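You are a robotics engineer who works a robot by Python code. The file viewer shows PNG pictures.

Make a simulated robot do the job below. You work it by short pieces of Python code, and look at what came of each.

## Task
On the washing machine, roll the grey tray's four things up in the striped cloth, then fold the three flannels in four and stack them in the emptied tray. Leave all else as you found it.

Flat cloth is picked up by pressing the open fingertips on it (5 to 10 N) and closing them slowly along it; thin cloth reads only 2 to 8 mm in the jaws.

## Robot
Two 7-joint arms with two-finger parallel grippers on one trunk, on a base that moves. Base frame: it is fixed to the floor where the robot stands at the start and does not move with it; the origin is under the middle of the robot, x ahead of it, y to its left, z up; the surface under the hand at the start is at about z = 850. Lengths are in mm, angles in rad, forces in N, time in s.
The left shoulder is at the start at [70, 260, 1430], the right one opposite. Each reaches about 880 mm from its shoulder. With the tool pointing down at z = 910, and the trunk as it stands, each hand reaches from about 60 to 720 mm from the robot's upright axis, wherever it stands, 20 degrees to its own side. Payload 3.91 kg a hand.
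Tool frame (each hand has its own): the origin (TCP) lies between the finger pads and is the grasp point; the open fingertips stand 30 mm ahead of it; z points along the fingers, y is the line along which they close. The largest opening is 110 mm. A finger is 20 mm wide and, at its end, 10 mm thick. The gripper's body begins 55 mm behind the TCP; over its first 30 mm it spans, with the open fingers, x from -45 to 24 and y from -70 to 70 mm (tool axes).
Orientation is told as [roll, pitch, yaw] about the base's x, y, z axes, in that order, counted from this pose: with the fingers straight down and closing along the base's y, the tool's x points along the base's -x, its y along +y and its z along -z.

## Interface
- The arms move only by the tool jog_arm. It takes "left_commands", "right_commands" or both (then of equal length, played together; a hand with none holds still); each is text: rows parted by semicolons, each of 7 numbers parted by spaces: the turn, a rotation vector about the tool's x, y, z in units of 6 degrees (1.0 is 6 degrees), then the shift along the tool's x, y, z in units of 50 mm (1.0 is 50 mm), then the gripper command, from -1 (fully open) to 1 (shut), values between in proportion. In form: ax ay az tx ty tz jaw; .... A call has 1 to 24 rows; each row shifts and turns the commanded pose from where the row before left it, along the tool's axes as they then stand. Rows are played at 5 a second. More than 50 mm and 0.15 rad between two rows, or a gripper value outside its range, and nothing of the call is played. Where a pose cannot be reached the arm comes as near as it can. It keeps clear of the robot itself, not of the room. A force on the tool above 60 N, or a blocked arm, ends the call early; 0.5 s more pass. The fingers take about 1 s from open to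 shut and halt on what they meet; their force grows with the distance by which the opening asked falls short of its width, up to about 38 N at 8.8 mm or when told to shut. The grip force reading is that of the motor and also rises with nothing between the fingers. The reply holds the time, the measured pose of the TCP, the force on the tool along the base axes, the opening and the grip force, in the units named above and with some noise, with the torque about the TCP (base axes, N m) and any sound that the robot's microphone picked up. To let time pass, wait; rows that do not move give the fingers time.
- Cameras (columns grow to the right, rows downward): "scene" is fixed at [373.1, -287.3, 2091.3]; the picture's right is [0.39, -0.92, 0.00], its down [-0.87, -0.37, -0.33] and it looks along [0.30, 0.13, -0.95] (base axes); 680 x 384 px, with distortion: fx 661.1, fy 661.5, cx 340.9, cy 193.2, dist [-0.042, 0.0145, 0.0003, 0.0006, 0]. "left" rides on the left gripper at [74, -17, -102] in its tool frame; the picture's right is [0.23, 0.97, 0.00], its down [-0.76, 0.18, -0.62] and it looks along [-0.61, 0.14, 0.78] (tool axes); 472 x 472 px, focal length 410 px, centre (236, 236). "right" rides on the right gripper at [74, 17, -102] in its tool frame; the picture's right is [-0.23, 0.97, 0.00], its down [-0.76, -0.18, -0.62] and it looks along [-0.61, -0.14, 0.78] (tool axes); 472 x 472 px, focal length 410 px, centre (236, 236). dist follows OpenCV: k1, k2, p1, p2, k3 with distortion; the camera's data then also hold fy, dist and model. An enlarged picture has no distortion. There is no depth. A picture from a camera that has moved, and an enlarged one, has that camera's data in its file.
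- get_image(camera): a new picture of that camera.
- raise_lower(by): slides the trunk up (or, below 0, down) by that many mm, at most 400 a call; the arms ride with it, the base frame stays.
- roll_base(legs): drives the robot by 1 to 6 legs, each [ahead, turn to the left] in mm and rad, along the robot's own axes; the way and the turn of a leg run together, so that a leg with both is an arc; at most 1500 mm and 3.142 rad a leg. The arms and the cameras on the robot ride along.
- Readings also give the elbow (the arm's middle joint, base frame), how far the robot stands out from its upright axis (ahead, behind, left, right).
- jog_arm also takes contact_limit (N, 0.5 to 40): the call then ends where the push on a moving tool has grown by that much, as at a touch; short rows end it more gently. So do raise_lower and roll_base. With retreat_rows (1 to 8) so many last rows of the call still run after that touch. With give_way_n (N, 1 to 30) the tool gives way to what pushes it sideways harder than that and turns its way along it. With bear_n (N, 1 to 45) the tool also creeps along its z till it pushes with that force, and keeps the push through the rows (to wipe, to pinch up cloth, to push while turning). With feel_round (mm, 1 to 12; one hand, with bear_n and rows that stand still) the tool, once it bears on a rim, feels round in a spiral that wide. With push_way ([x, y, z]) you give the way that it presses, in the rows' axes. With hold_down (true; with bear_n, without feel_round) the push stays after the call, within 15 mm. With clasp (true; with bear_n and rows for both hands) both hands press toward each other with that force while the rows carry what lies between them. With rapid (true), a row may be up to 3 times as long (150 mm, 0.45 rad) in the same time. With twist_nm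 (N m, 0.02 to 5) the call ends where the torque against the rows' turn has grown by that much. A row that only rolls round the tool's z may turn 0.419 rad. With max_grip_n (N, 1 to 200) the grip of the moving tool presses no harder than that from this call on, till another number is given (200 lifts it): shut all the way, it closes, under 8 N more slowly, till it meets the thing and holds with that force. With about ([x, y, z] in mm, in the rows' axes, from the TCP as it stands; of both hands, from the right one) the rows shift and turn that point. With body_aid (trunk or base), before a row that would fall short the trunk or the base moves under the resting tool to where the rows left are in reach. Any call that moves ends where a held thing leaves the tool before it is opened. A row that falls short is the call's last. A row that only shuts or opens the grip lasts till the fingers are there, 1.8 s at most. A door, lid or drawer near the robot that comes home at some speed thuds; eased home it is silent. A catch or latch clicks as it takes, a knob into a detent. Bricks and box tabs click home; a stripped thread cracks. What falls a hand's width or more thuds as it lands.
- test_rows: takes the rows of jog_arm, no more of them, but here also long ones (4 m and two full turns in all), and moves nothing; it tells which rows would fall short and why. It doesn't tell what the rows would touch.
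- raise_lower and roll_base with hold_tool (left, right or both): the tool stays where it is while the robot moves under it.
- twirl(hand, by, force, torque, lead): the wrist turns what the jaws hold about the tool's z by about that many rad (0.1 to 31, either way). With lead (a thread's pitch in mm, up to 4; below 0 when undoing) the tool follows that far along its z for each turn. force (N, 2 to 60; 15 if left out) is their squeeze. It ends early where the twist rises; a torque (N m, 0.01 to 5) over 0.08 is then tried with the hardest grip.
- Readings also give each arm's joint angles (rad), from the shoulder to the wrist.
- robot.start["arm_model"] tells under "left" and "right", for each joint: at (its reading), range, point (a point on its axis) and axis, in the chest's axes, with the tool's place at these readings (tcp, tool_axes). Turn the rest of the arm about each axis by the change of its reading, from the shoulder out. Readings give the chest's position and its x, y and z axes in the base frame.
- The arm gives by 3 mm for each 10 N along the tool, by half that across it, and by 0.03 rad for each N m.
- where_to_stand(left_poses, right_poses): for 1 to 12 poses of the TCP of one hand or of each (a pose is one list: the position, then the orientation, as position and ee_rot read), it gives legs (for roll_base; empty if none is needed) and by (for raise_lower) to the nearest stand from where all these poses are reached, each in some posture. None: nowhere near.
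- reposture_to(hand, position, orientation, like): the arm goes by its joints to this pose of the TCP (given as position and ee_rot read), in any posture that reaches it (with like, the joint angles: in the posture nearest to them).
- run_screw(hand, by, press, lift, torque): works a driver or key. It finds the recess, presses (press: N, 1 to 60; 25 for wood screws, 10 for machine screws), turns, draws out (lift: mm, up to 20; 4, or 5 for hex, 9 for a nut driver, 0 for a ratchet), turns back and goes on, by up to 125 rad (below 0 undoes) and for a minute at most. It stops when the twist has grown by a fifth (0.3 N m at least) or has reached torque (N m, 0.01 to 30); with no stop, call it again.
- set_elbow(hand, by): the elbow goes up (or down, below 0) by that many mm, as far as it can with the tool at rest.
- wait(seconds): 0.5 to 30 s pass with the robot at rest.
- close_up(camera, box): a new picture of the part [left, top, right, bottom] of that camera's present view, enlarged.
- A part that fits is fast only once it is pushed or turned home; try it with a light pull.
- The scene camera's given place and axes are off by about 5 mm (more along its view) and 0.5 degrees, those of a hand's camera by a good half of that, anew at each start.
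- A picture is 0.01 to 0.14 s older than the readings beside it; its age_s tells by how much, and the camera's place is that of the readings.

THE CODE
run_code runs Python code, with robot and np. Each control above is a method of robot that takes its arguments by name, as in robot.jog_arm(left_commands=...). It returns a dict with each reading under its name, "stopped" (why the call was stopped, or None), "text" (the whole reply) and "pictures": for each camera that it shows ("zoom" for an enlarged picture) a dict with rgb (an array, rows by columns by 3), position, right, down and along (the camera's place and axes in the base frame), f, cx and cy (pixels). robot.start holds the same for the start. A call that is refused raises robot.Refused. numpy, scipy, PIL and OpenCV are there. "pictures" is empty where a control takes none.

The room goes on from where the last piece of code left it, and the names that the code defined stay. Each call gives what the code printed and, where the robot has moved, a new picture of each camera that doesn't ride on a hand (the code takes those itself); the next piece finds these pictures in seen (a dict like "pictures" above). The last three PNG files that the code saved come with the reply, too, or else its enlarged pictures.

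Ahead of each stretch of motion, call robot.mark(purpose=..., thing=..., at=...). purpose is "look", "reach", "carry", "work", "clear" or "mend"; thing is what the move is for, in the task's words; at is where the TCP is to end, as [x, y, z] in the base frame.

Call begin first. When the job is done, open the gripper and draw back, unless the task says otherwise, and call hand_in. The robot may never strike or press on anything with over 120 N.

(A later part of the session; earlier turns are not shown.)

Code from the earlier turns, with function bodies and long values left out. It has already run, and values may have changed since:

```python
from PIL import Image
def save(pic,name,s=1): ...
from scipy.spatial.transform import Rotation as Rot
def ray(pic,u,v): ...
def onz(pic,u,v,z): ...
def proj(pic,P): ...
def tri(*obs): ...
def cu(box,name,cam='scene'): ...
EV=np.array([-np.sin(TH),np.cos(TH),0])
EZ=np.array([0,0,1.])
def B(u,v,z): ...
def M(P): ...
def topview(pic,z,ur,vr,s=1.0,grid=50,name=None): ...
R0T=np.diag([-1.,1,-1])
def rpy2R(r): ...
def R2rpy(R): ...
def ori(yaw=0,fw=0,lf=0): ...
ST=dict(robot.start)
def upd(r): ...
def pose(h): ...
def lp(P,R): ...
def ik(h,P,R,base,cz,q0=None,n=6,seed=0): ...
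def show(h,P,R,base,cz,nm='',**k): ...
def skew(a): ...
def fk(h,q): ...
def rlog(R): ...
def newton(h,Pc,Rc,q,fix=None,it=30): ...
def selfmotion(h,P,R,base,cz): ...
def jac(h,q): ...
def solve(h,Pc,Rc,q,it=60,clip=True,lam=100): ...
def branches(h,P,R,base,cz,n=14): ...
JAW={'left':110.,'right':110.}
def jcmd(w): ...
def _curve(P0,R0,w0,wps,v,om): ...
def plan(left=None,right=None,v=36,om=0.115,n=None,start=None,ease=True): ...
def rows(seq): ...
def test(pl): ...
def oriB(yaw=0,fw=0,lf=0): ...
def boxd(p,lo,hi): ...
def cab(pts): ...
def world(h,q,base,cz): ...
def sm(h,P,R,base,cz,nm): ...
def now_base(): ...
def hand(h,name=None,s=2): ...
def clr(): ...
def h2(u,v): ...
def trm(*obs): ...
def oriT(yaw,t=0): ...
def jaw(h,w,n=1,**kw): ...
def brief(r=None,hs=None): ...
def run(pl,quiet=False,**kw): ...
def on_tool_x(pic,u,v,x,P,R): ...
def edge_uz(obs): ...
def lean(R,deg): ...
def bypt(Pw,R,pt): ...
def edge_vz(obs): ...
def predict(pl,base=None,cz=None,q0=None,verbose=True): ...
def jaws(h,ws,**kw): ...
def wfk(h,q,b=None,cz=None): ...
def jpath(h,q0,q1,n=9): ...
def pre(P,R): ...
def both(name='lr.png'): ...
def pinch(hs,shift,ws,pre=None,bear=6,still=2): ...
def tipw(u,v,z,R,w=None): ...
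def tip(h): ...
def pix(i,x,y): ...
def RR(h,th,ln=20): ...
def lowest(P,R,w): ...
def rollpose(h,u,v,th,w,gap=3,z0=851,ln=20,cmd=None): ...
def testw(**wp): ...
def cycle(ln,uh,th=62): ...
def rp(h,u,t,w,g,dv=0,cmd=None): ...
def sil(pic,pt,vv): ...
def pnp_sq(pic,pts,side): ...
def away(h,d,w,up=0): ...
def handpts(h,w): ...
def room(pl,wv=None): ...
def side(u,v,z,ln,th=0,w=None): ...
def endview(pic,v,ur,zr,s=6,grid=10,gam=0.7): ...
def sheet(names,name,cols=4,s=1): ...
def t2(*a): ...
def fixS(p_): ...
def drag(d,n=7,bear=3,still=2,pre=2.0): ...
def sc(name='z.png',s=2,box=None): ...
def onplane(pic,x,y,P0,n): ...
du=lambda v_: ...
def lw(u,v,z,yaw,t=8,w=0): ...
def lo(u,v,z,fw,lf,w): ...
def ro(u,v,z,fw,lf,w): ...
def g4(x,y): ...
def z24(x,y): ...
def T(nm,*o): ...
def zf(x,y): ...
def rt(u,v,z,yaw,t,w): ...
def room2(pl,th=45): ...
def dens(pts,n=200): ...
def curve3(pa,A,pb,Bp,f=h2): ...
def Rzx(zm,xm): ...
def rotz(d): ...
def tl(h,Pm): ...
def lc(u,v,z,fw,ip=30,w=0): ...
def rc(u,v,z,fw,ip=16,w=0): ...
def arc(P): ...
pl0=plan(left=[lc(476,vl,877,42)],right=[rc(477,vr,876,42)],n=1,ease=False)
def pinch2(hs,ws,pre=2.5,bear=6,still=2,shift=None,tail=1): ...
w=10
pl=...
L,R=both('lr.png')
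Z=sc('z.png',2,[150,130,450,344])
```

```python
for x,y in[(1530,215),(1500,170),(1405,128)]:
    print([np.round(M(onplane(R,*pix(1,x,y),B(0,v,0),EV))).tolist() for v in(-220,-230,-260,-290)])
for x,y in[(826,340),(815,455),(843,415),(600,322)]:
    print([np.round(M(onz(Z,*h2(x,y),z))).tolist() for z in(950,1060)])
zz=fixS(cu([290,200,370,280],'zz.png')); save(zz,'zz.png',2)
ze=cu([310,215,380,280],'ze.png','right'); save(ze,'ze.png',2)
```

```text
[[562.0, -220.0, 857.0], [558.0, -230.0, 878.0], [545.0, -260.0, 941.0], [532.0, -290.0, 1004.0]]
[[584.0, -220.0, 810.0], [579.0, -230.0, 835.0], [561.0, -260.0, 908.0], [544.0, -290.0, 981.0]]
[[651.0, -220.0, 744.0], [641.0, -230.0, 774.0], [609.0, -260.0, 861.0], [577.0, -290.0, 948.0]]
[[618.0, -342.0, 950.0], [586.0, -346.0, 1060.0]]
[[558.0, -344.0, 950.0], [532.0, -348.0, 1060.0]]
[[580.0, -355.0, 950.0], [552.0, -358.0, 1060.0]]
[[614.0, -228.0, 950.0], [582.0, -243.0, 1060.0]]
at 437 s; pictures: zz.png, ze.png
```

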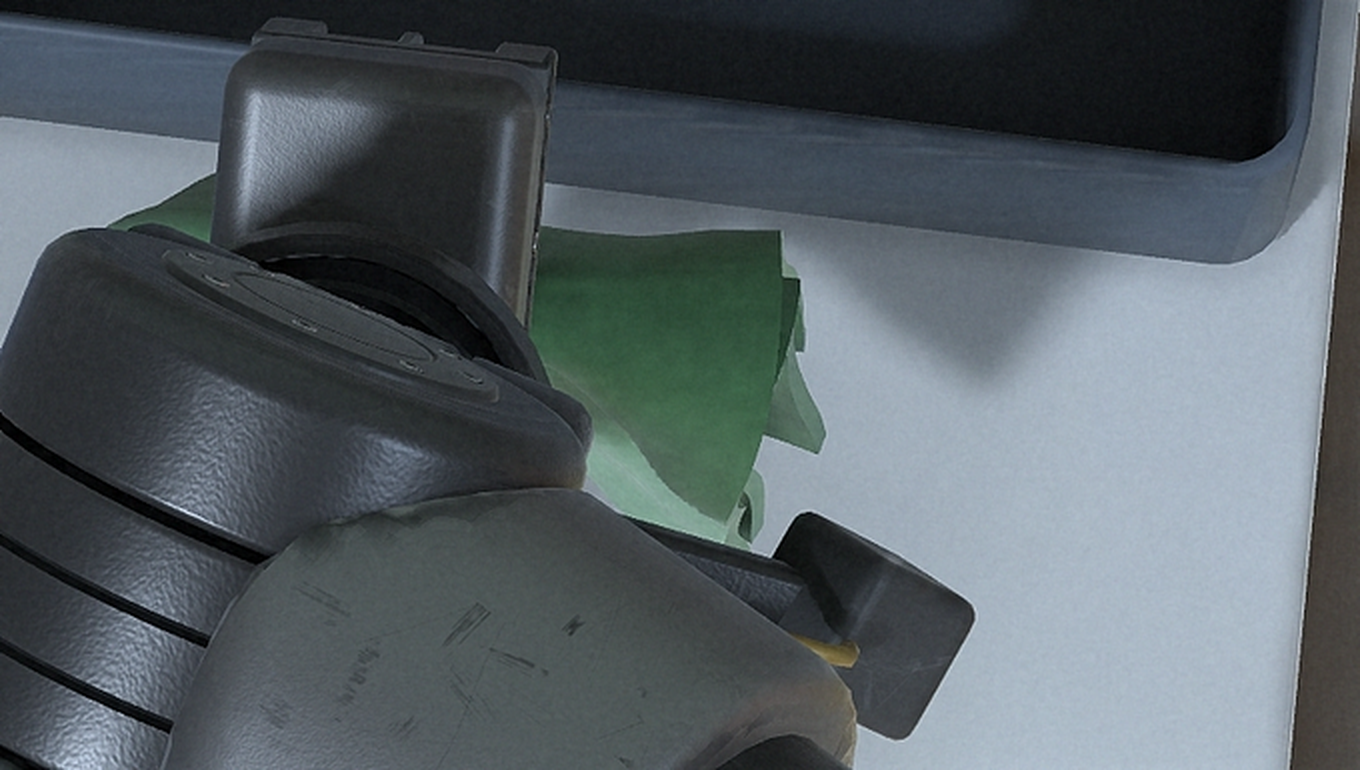

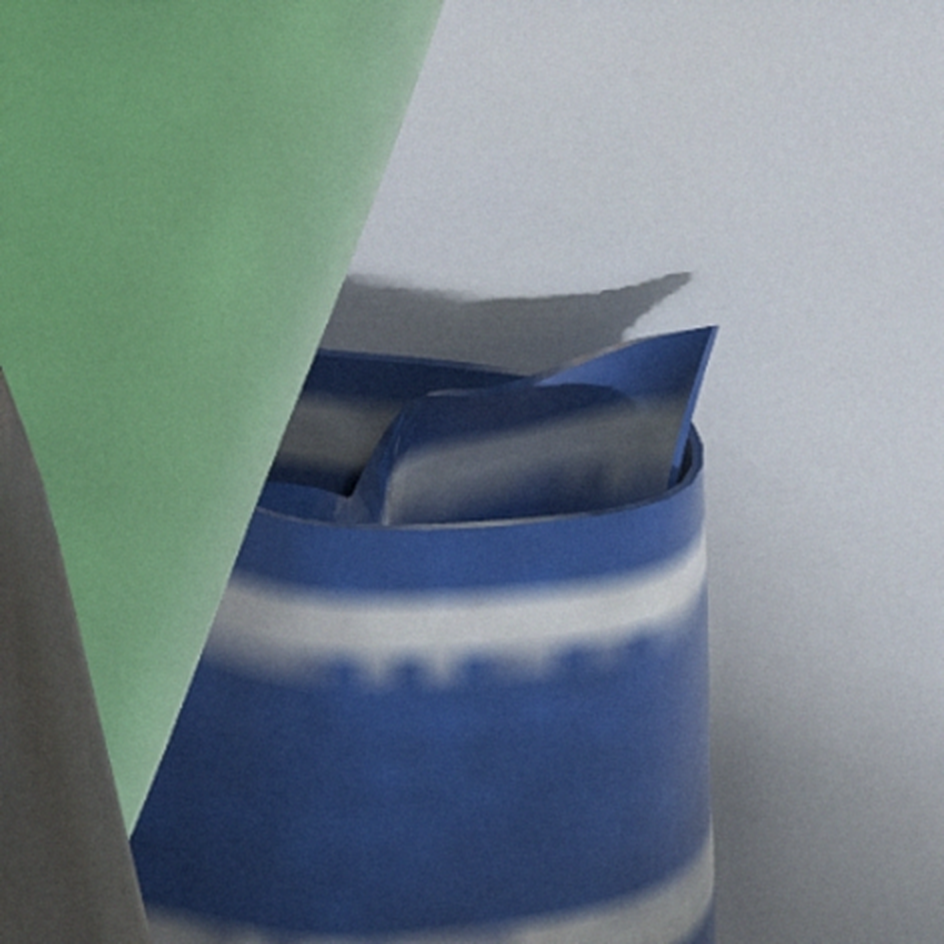

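```python
vt=-288
def rf(u,z,fw,w,v=None): return tipw(u,vt if v is None else v,z,ori(90,fw,0),w)
plA=plan(right=[rf(660,1046,42,w),rf(750,1030,51,w),rf(822,990,53,w),rf(836,964,52,w)],v=30)
q_=predict(plA); room(plA); room2(plA,90); test(plA)
plB=plan(right=[rf(800,939,46,w),rf(760,910,37,w),rf(726,882,28,w)],v=17,start={'right':plA['right'][-1]})
predict(plB,q0=q_); room(plB); room({'right':[plB['right'][-1]]*2},45)
```

```text
pred right min cab 130 at 7 max err 0.2 [1.73, 0.49, -2.13, 1.2, -0.51, -0.34, 0.74] [ 421.2 -411.2 1236.9]
room right {}
cupboard right {}
TEST (11 rows): every row is in reach
pred right min cab 160 at 0 max err 0.2 [1.73, 0.51, -2.13, 1.35, -0.82, -0.14, 0.88] [ 417.2 -420.1 1236.6]
room right {('body', 'tn'): (np.float64(8.6), 6.25)}
room right {('finger', 'tn'): (np.float64(7.7), 0.0), ('body', 'tn'): (np.float64(10.4), 0.0)}
at 437 s; pictures: scene
```

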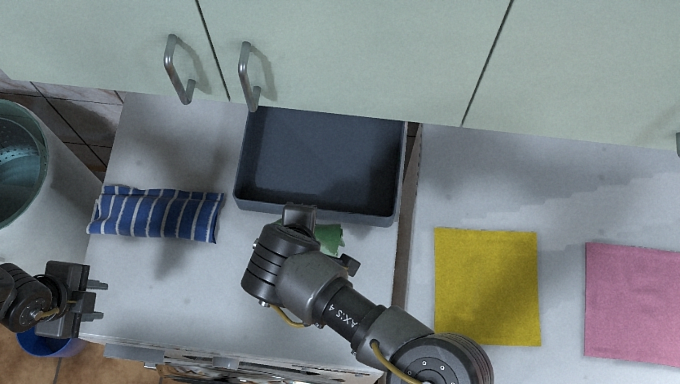

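```python
pl=plan(right=[rf(660,1046,42,w),rf(750,1030,51,w),rf(822,990,52,w),rf(836,964,50,w)],v=30)
robot.mark(purpose='carry',thing='green flannel',at=rf(728,883,21,w)[0].tolist())
run(pl); R1_=hand('right'); Z1_=sc('z1.png',2,[200,90,440,240])
plB=plan(right=[rf(802,940,43,w),rf(772,919,34,w)],v=17)
predict(plB); room(plB)
run(plB)
R=hand('right'); Z=sc('z.png',2,[200,90,440,240]); print(tip('right'))
Image.fromarray(np.hstack([R1_['rgb'],R['rgb']])).resize((1700,850),Image.LANCZOS).save('lr.png')
```

```text
t=440.2 stopped=None
 r uvz [ 812.9 -288.3  983.6] z^ [0.76, -0.0, -0.64] yaw 90 w 11.7 gf 5.2 F [-0.1  0.1 -0.1] elbow [ 420.6 -405.4 1237. ] q [1.72, 0.48, -2.1, 1.16, -0.55, -0.29, 0.73]
 base [2.0, -2.1, 0.295] chest z 1199 cab {'left': 274, 'right': 152}
pred right min cab 150 at 6 max err 0.1 [1.74, 0.48, -2.1, 1.23, -0.78, -0.14, 0.81] [ 421.4 -409.  1242.7]
room right {}
t=442.1 stopped=None
 r uvz [ 754.9 -288.6  943.4] z^ [0.56, -0.0, -0.83] yaw 90 w 11.7 gf 5.0 F [-0.1  0.2  0. ] elbow [ 419.1 -407.1 1244. ] q [1.75, 0.48, -2.12, 1.24, -0.76, -0.14, 0.82]
 base [2.1, -2.1, 0.295] chest z 1198 cab {'left': 274, 'right': 150}
[ 771.8 -288.6  918.6]
at 442 s; pictures: scene, z1.png, z.png, lr.png
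```

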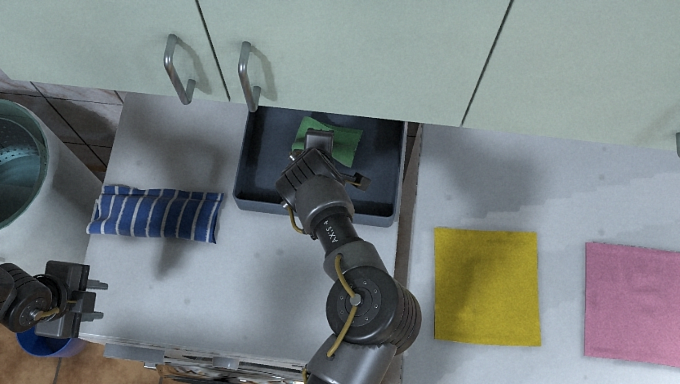

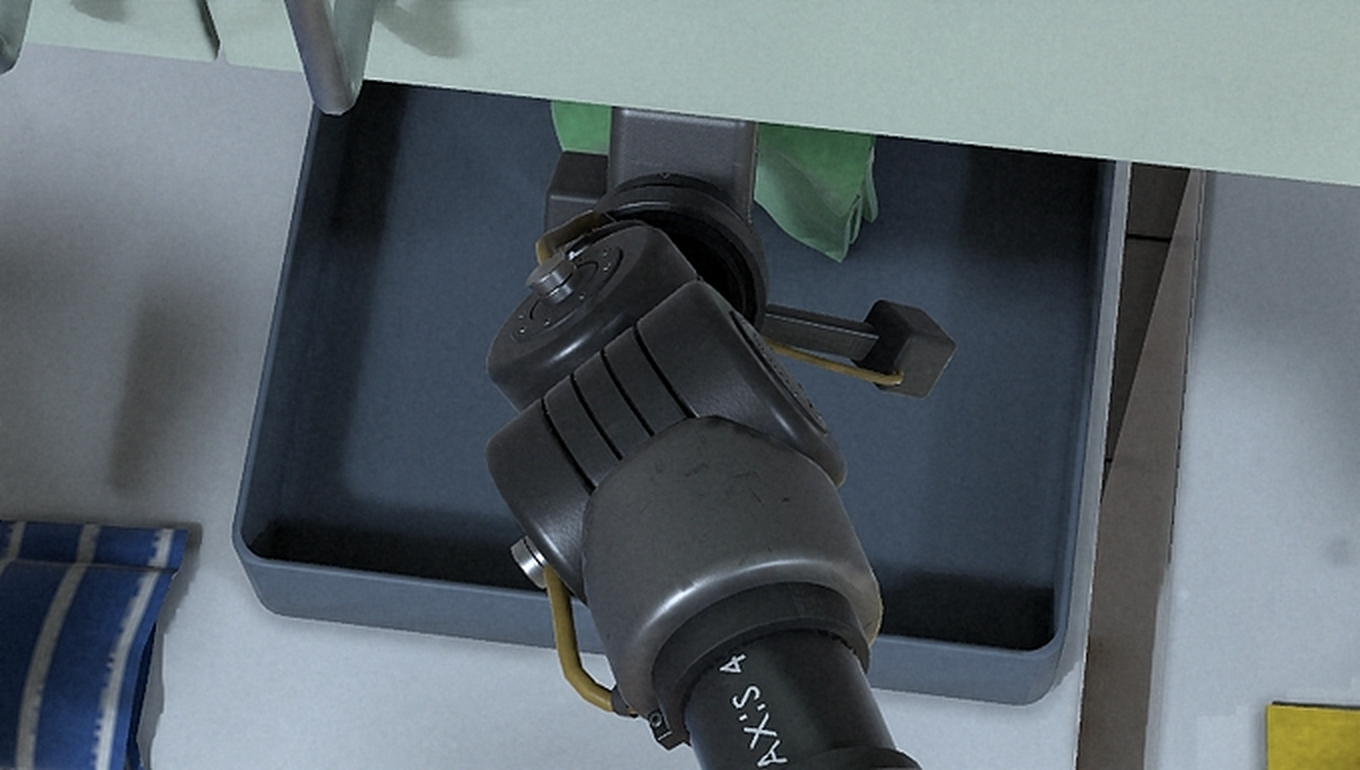

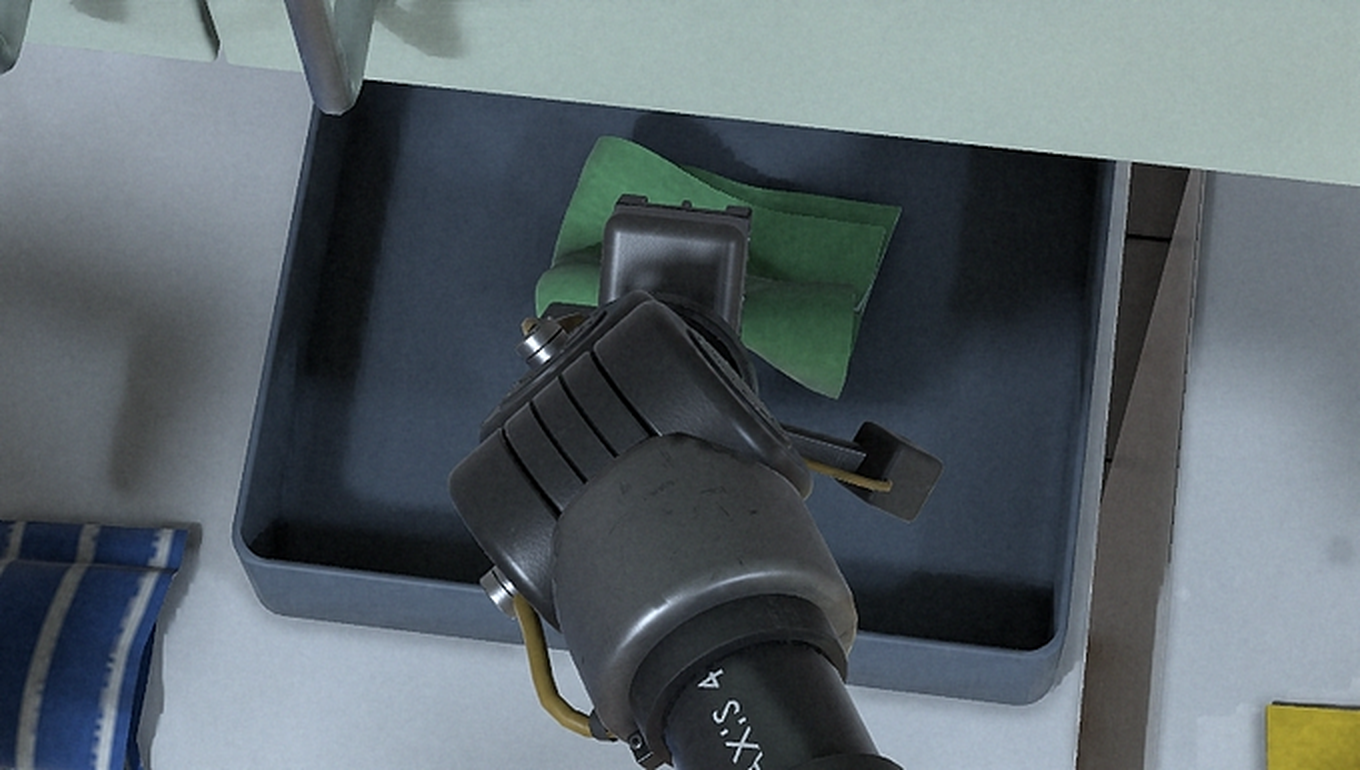

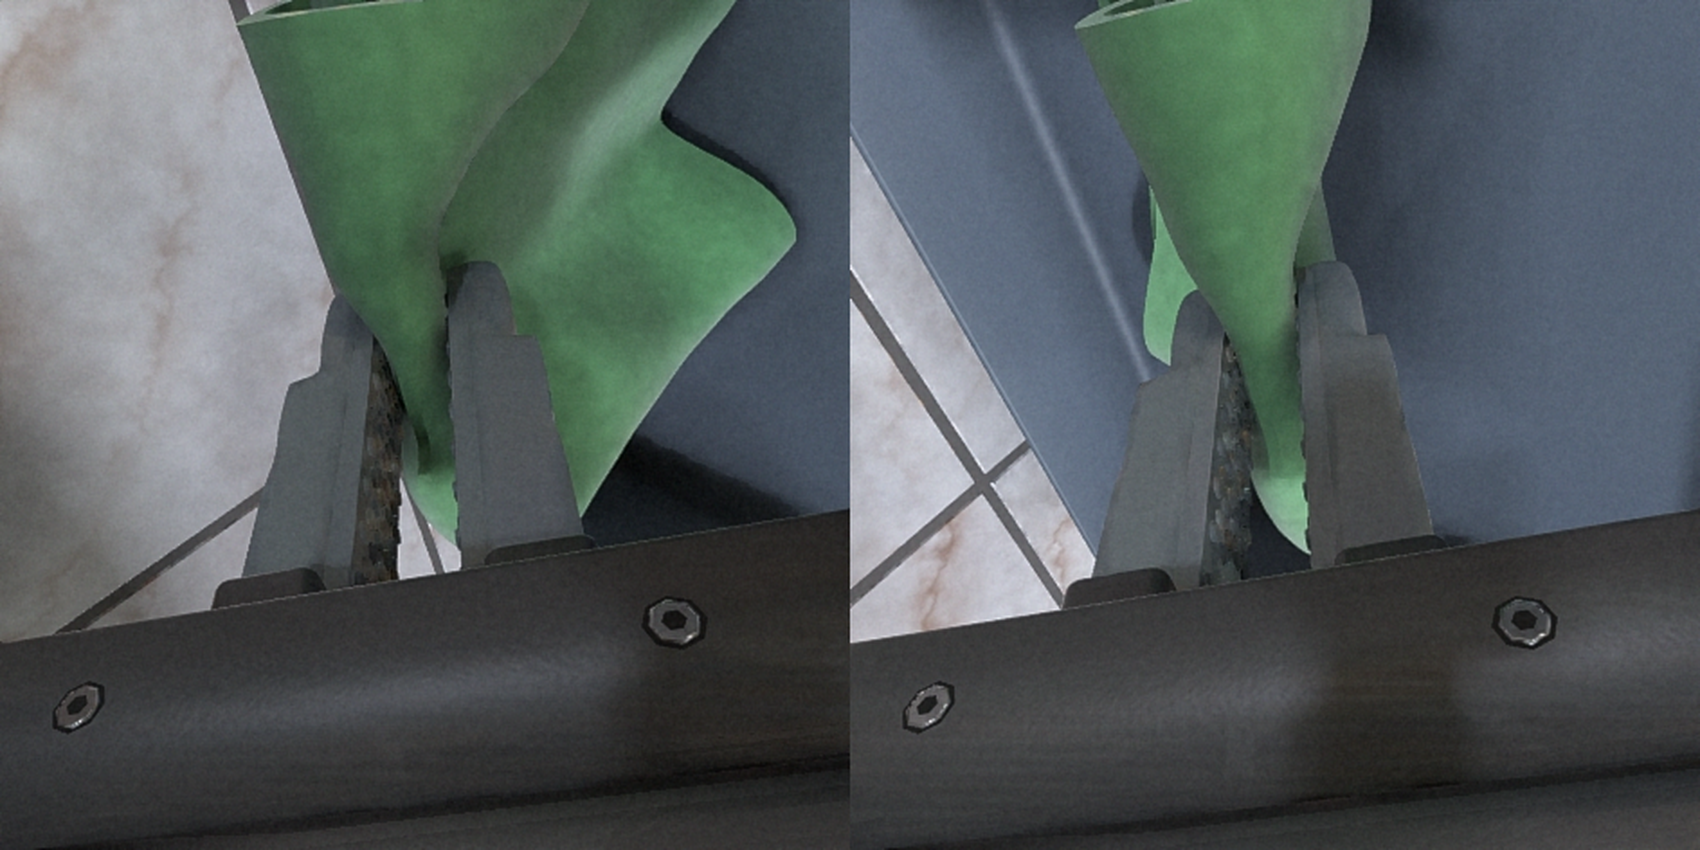

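```python
plB=plan(right=[rf(750,900,28,w),rf(730,880,22,w)],v=17)
predict(plB); room(plB); room({'right':[plB['right'][-1]]*2},40)
run(plB)
R=hand('right','r.png',2); Z=sc('z.png',2,[200,90,440,240]); print(tip('right'))
```

```text
pred right min cab 152 at 0 max err 0.1 [1.72, 0.45, -2.13, 1.2, -0.89, 0.02, 0.83] [ 427.1 -397.  1235.8]
room right {('body', 'tn'): (np.float64(13.0), 5.0)}
room right {('body', 'tn'): (np.float64(13.0), 0.0)}
t=443.6 stopped=None
 r uvz [ 718.5 -287.7  908.3] z^ [0.37, 0.0, -0.93] yaw 90 w 11.7 gf 5.5 F [0.  0.  0.1] elbow [ 425.6 -395.4 1234. ] q [1.72, 0.44, -2.12, 1.18, -0.9, 0.03, 0.82]
 base [2.1, -2.1, 0.295] chest z 1198 cab {'left': 274, 'right': 159}
[ 729.7 -287.7  880.5]
at 444 s; pictures: scene, r.png, z.png
```

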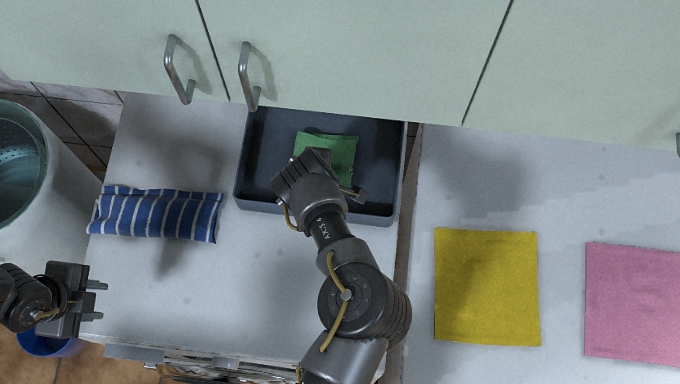

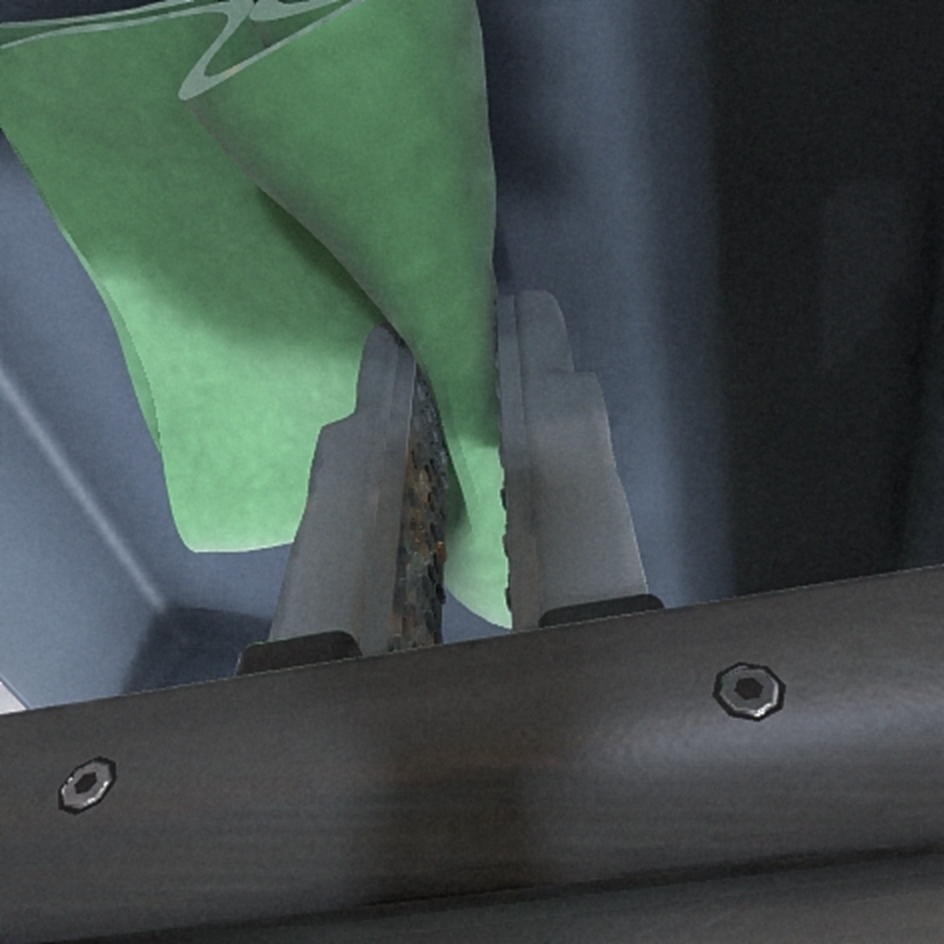

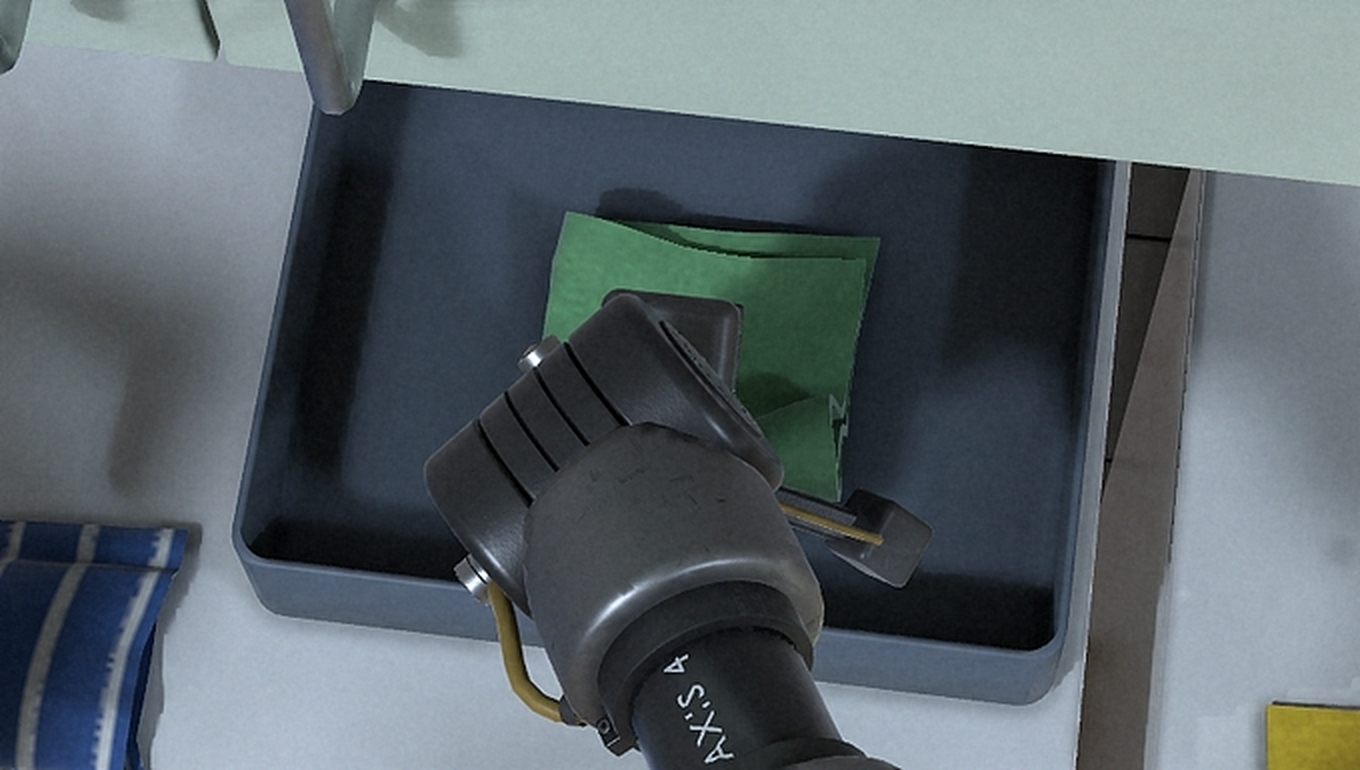

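```python
jaw('right',36)
pl=plan(right=[rf(718,890,20,38),rf(704,915,19,40),rf(694,960,19,40)],v=17)
predict(pl); room(pl)
robot.mark(purpose='clear',thing='green flannel',at=pl['right'][-1][0].tolist())
run(pl)
R=hand('right','r.png',2); Z=sc('z.png',2,[200,90,440,240]); print(tip('right'))
```

```text
pred right min cab 96 at 7 max err 0.3 [1.89, 0.51, -2.08, 1.37, -1.07, 0.08, 0.9] [ 407.6 -418.1 1291.1]
room right {('body', 'tn'): (np.float64(13.5), 0.0), ('finger', 'tn'): (np.float64(10.2), 3.0)}
t=446.5 stopped=None
 r uvz [ 684.6 -288.   988.8] z^ [0.33, -0.0, -0.95] yaw 90 w 39.8 gf 0.1 F [ 0.   0.1 -0.1] elbow [ 406.7 -413.9 1293. ] q [1.89, 0.5, -2.09, 1.36, -1.06, 0.09, 0.89]
 base [2.1, -2.1, 0.295] chest z 1198 cab {'left': 274, 'right': 94}
[ 694.4 -288.2  960.4]
at 447 s; pictures: scene, r.png, z.png
```

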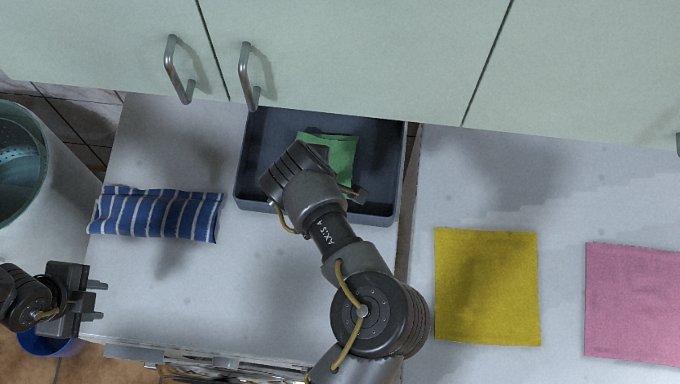

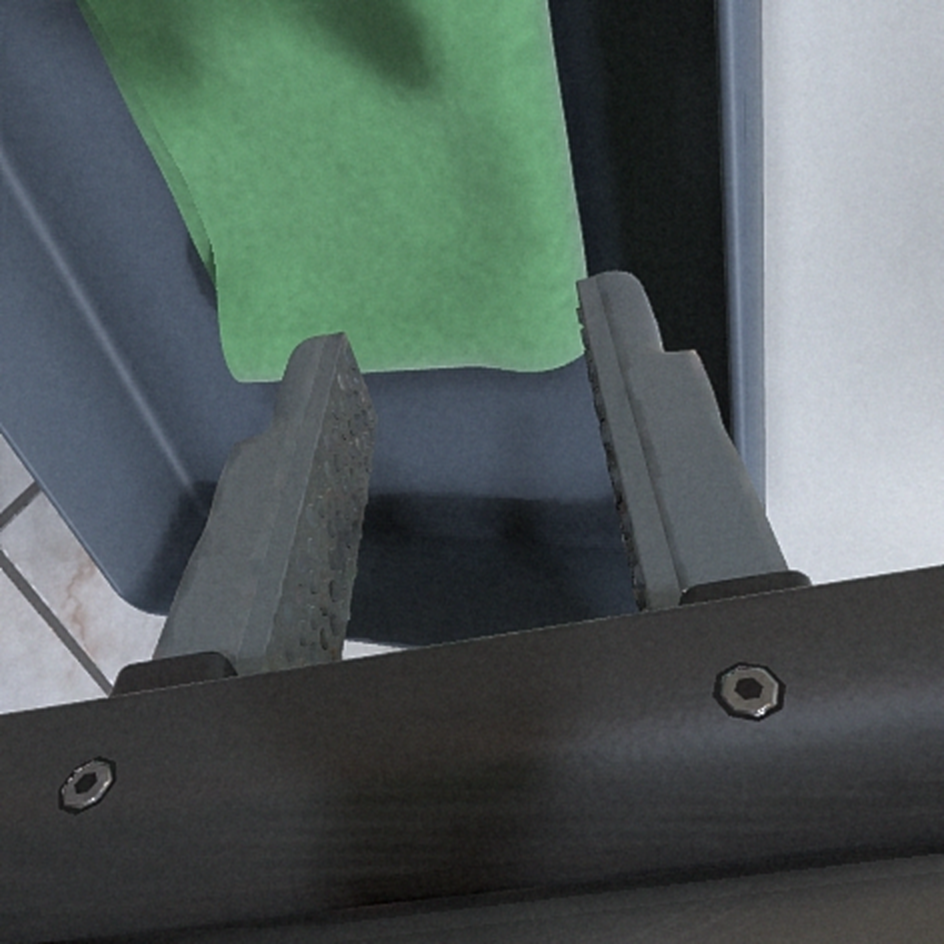

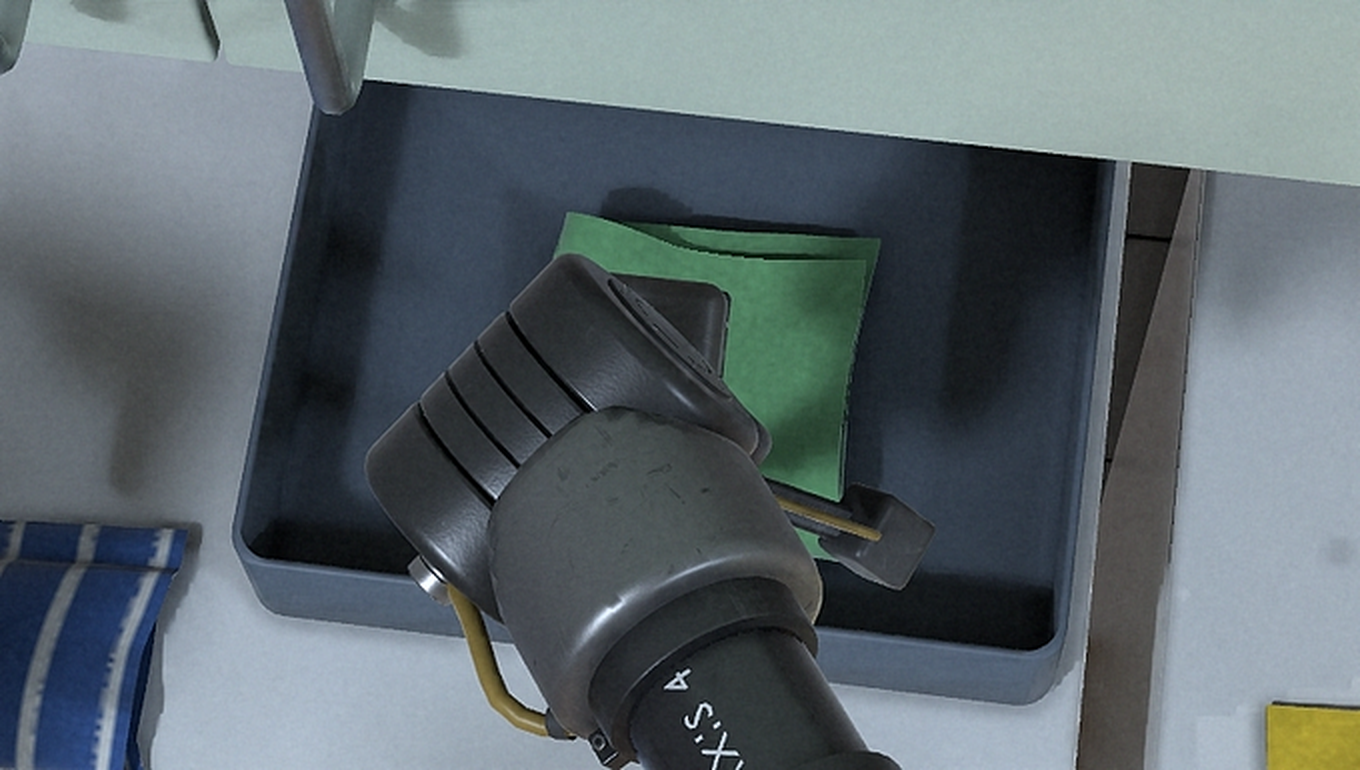

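```python
GREEN=Z
print({k:v for k,v in ST.items() if 'stand' in k or 'out' in k or 'ahead' in k})
pics=[(k,globals()[k]) for k in list(globals()) if isinstance(globals()[k],dict) and 'rgb' in globals()[k] and np.asarray(globals()[k]['rgb']).shape[0]==472]
res=[]
for k,p_ in pics:
    n=0
    for u in(-600,-400,-200,0):
        for v in(-300,-600,-900,-1200):
            for z in(0,900):
                P=B(u,v,z); d=(P-np.array(p_['position']))@np.array(p_['along']); x,y=proj(p_,P)[0]
                n+=d>0 and 0<x<472 and 0<y<(290 if abs(p_['f']-410)<1 else 472)
    res.append((n,k))
res.sort(reverse=True); print(res[:12])
sheet([k for n,k in res[:8]],'sheet.png')
print(robot.where_to_stand(left_poses=[[*map(float,tipw(557,-840,856,RR('left',0,15))[0]),*Rot.from_matrix(RR('left',0,15)@R0T.T).as_euler('xyz')],[*map(float,tipw(735,-288,890,RR('left',22,0))[0]),*Rot.from_matrix(RR('left',22,0)@R0T.T).as_euler('xyz')]])['text'])
```

```text
{'stands out': [720.0, 280.0, 380.0, 500.0], "left joints allow a turn about the tool's z of": [4.887, -1.047], "right joints allow a turn about the tool's z of": [2.269, -4.014], 'right hand out of reach, approached as far as the arm can': 'row 1'}
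[(np.int64(7), 'L11'), (np.int64(6), 'L27'), (np.int64(6), 'L26'), (np.int64(6), 'L25'), (np.int64(5), 'L9'), (np.int64(5), 'L8'), (np.int64(5), 'L10'), (np.int64(4), 'L29'), (np.int64(4), 'L28'), (np.int64(4), 'L24'), (np.int64(2), 'L21'), (np.int64(2), 'L15')]
legs: [[0.0, -1.571], [675.0, 0.0], [0.0, 1.309]]
by: 0.0
at 447 s; pictures: scene, sheet.png
```

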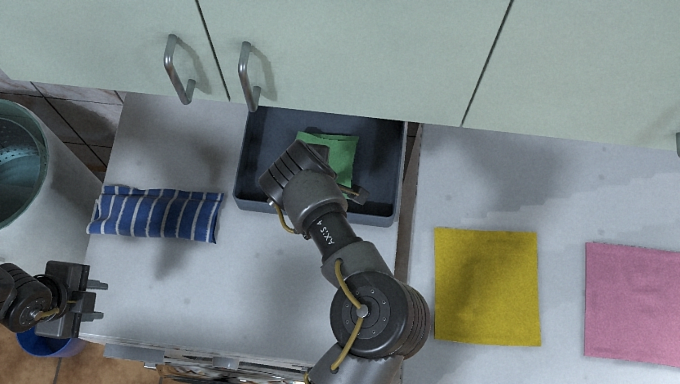

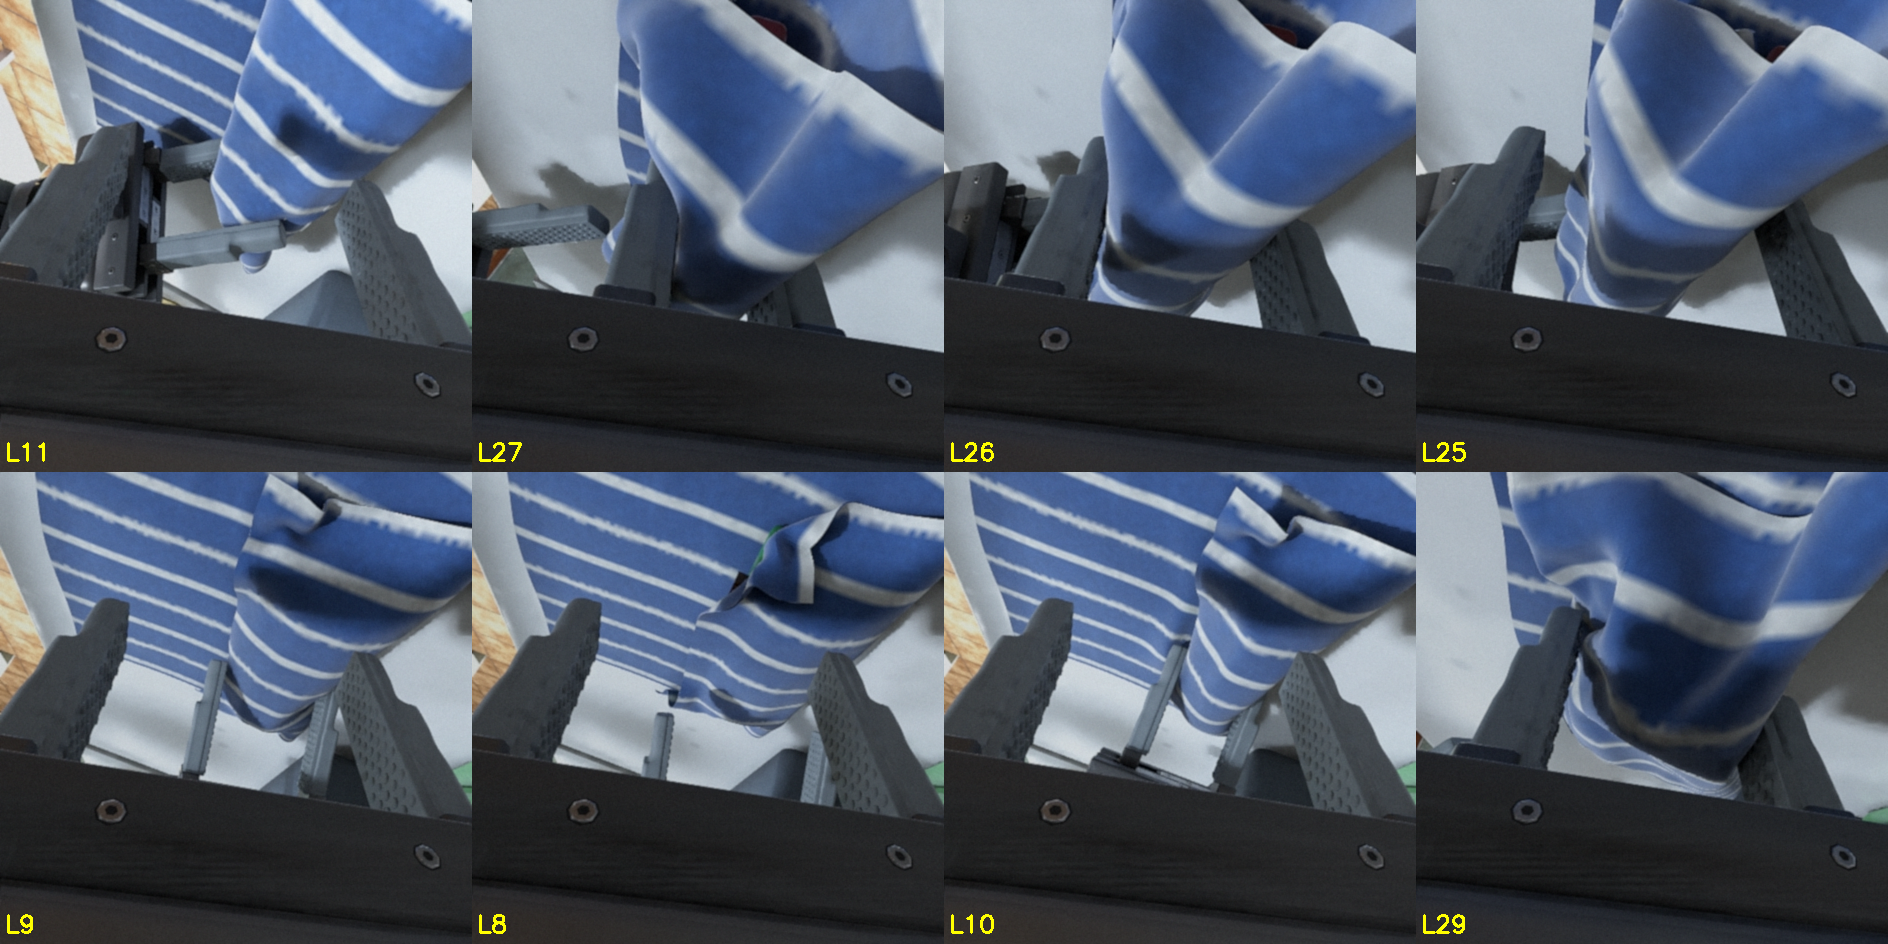

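```python
ACT=['left','right']
pl=plan(right=[ro(630,-262,978,16,2,44),ro(450,-105,975,6,8,50)],v=36)
q_=predict(pl); room(pl)
b,cz=now_base()
for a in(0,-20,-35,-50,-70,-90):
    bb=(b[0],b[1],b[2]+np.radians(a))
    print(a,{h:(round(cab(world(h,q,bb,cz))),np.round(M(world(h,q,bb,cz)[3])).tolist()) for h,q in(('left',ST['left_joint angles']),('right',q_['right']))})
robot.mark(purpose='clear',thing='green flannel',at=pl['right'][-1][0].tolist())
run(pl); print(ST['stands out'])
Z=sc('z.png',2,[200,90,440,240]); GREEN=Z
```

```text
pred right min cab 95 at 0 max err 0.3 [1.95, 0.39, -1.84, 2.17, -1.16, 0.09, 1.81] [ 413.9 -374.4 1325.4]
room right {}
0 {'left': (274, [405.0, 309.0, 1366.0]), 'right': (208, [414.0, -374.0, 1325.0])}
-20 {'left': (168, [487.0, 152.0, 1366.0]), 'right': (290, [262.0, -493.0, 1325.0])}
-35 {'left': (140, [510.0, 21.0, 1366.0]), 'right': (387, [126.0, -544.0, 1325.0])}
-50 {'left': (117, [499.0, -111.0, 1366.0]), 'right': (493, [-18.0, -558.0, 1325.0])}
-70 {'left': (184, [432.0, -275.0, 1366.0]), 'right': (640, [-207.0, -517.0, 1325.0])}
-90 {'left': (324, [313.0, -406.0, 1366.0]), 'right': (781, [-370.0, -415.0, 1325.0])}
t=449.1 stopped=None
 l uvz [ 419.2   44.6 1029.4] z^ [0.18, -0.17, -0.97] yaw -90 w 36.7 gf 0.0 F [ 0.2 -0.5 -0.1] elbow [ 404.7  310.4 1366. ] q [2.05, 0.2, -1.82, 2.2, -1.08, 0.06, 1.99]
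 r uvz [ 446.1 -110.  1005.1] z^ [0.1, 0.14, -0.99] yaw 89 w 48.8 gf 0.1 F [-0.1  0.   0.2] elbow [ 409.9 -374.2 1329. ] q [1.96, 0.39, -1.85, 2.17, -1.15, 0.1, 1.8]
 base [2.0, -2.1, 0.295] chest z 1199 cab {'left': 274, 'right': 208}
[500.0, 280.0, 380.0, 450.0]
at 449 s; pictures: scene, z.png
```

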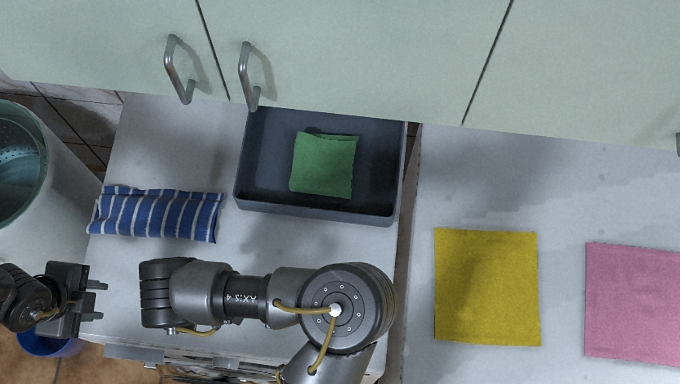

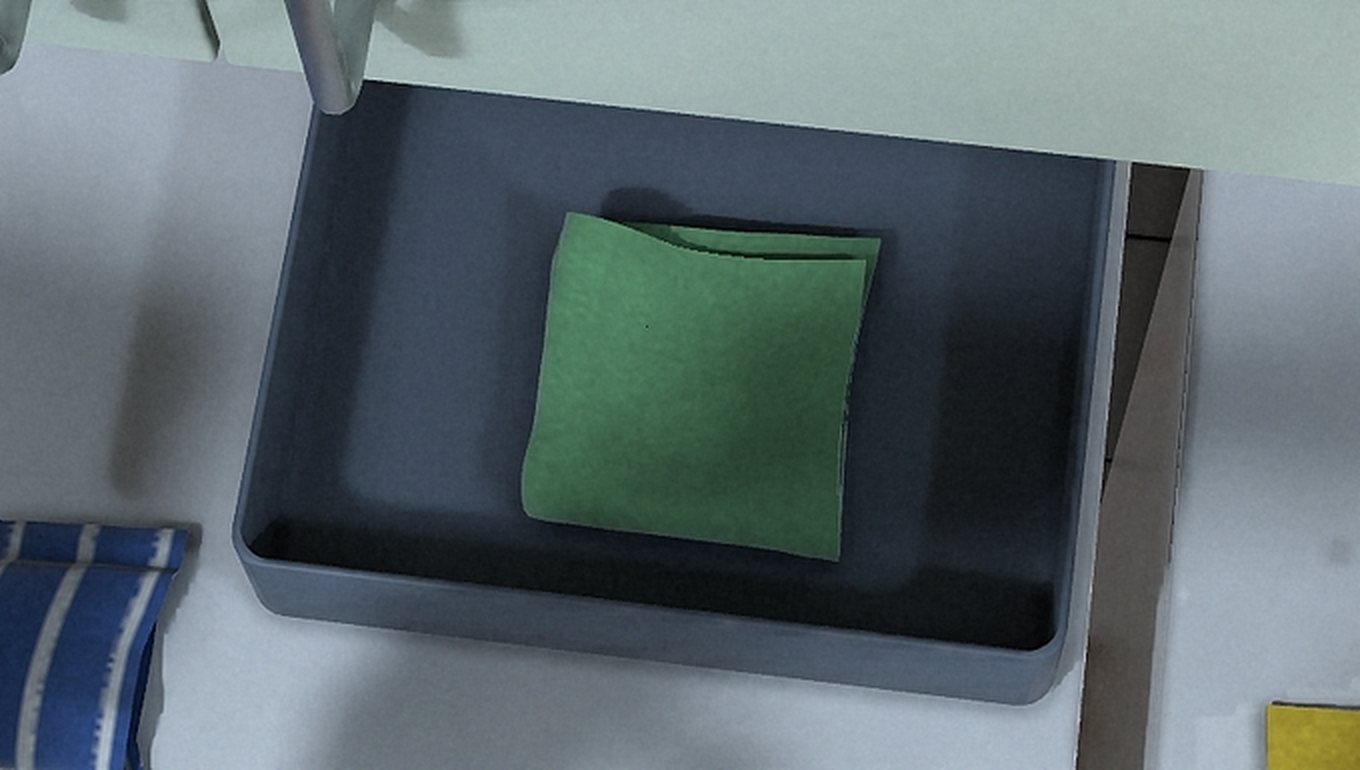

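```python
for x,y in[(567,213),(864,260),(881,239),(839,561),(526,515)]: print(np.round(M(onz(GREEN,*h2(x,y),875))))
L=hand('left','l.png',2); print(M(L['position']))
zd=fixS(cu([60,320,420,384],'zd.png')); save(zd,'zd.png',2)
for x,y in[(136,250),(165,200),(178,330)]:
    print([np.round(M(onz(L,*pix(0,x,y),z))).tolist() for z in(800,600,450,300)])
```

```text
[ 823. -231.  875.]
[ 817. -349.  875.]
[ 827. -355.  875.]
[ 693. -354.  875.]
[ 697. -233.  875.]
[ 386.2  134.2 1113.1]
[[339.0, -107.0, 800.0], [309.0, -261.0, 600.0], [287.0, -377.0, 450.0], [264.0, -493.0, 300.0]]
[[354.0, -77.0, 800.0], [333.0, -212.0, 600.0], [317.0, -313.0, 450.0], [302.0, -414.0, 300.0]]
[[358.0, -158.0, 800.0], [340.0, -345.0, 600.0], [326.0, -486.0, 450.0], [312.0, -626.0, 300.0]]
at 449 s; pictures: l.png, zd.png
```

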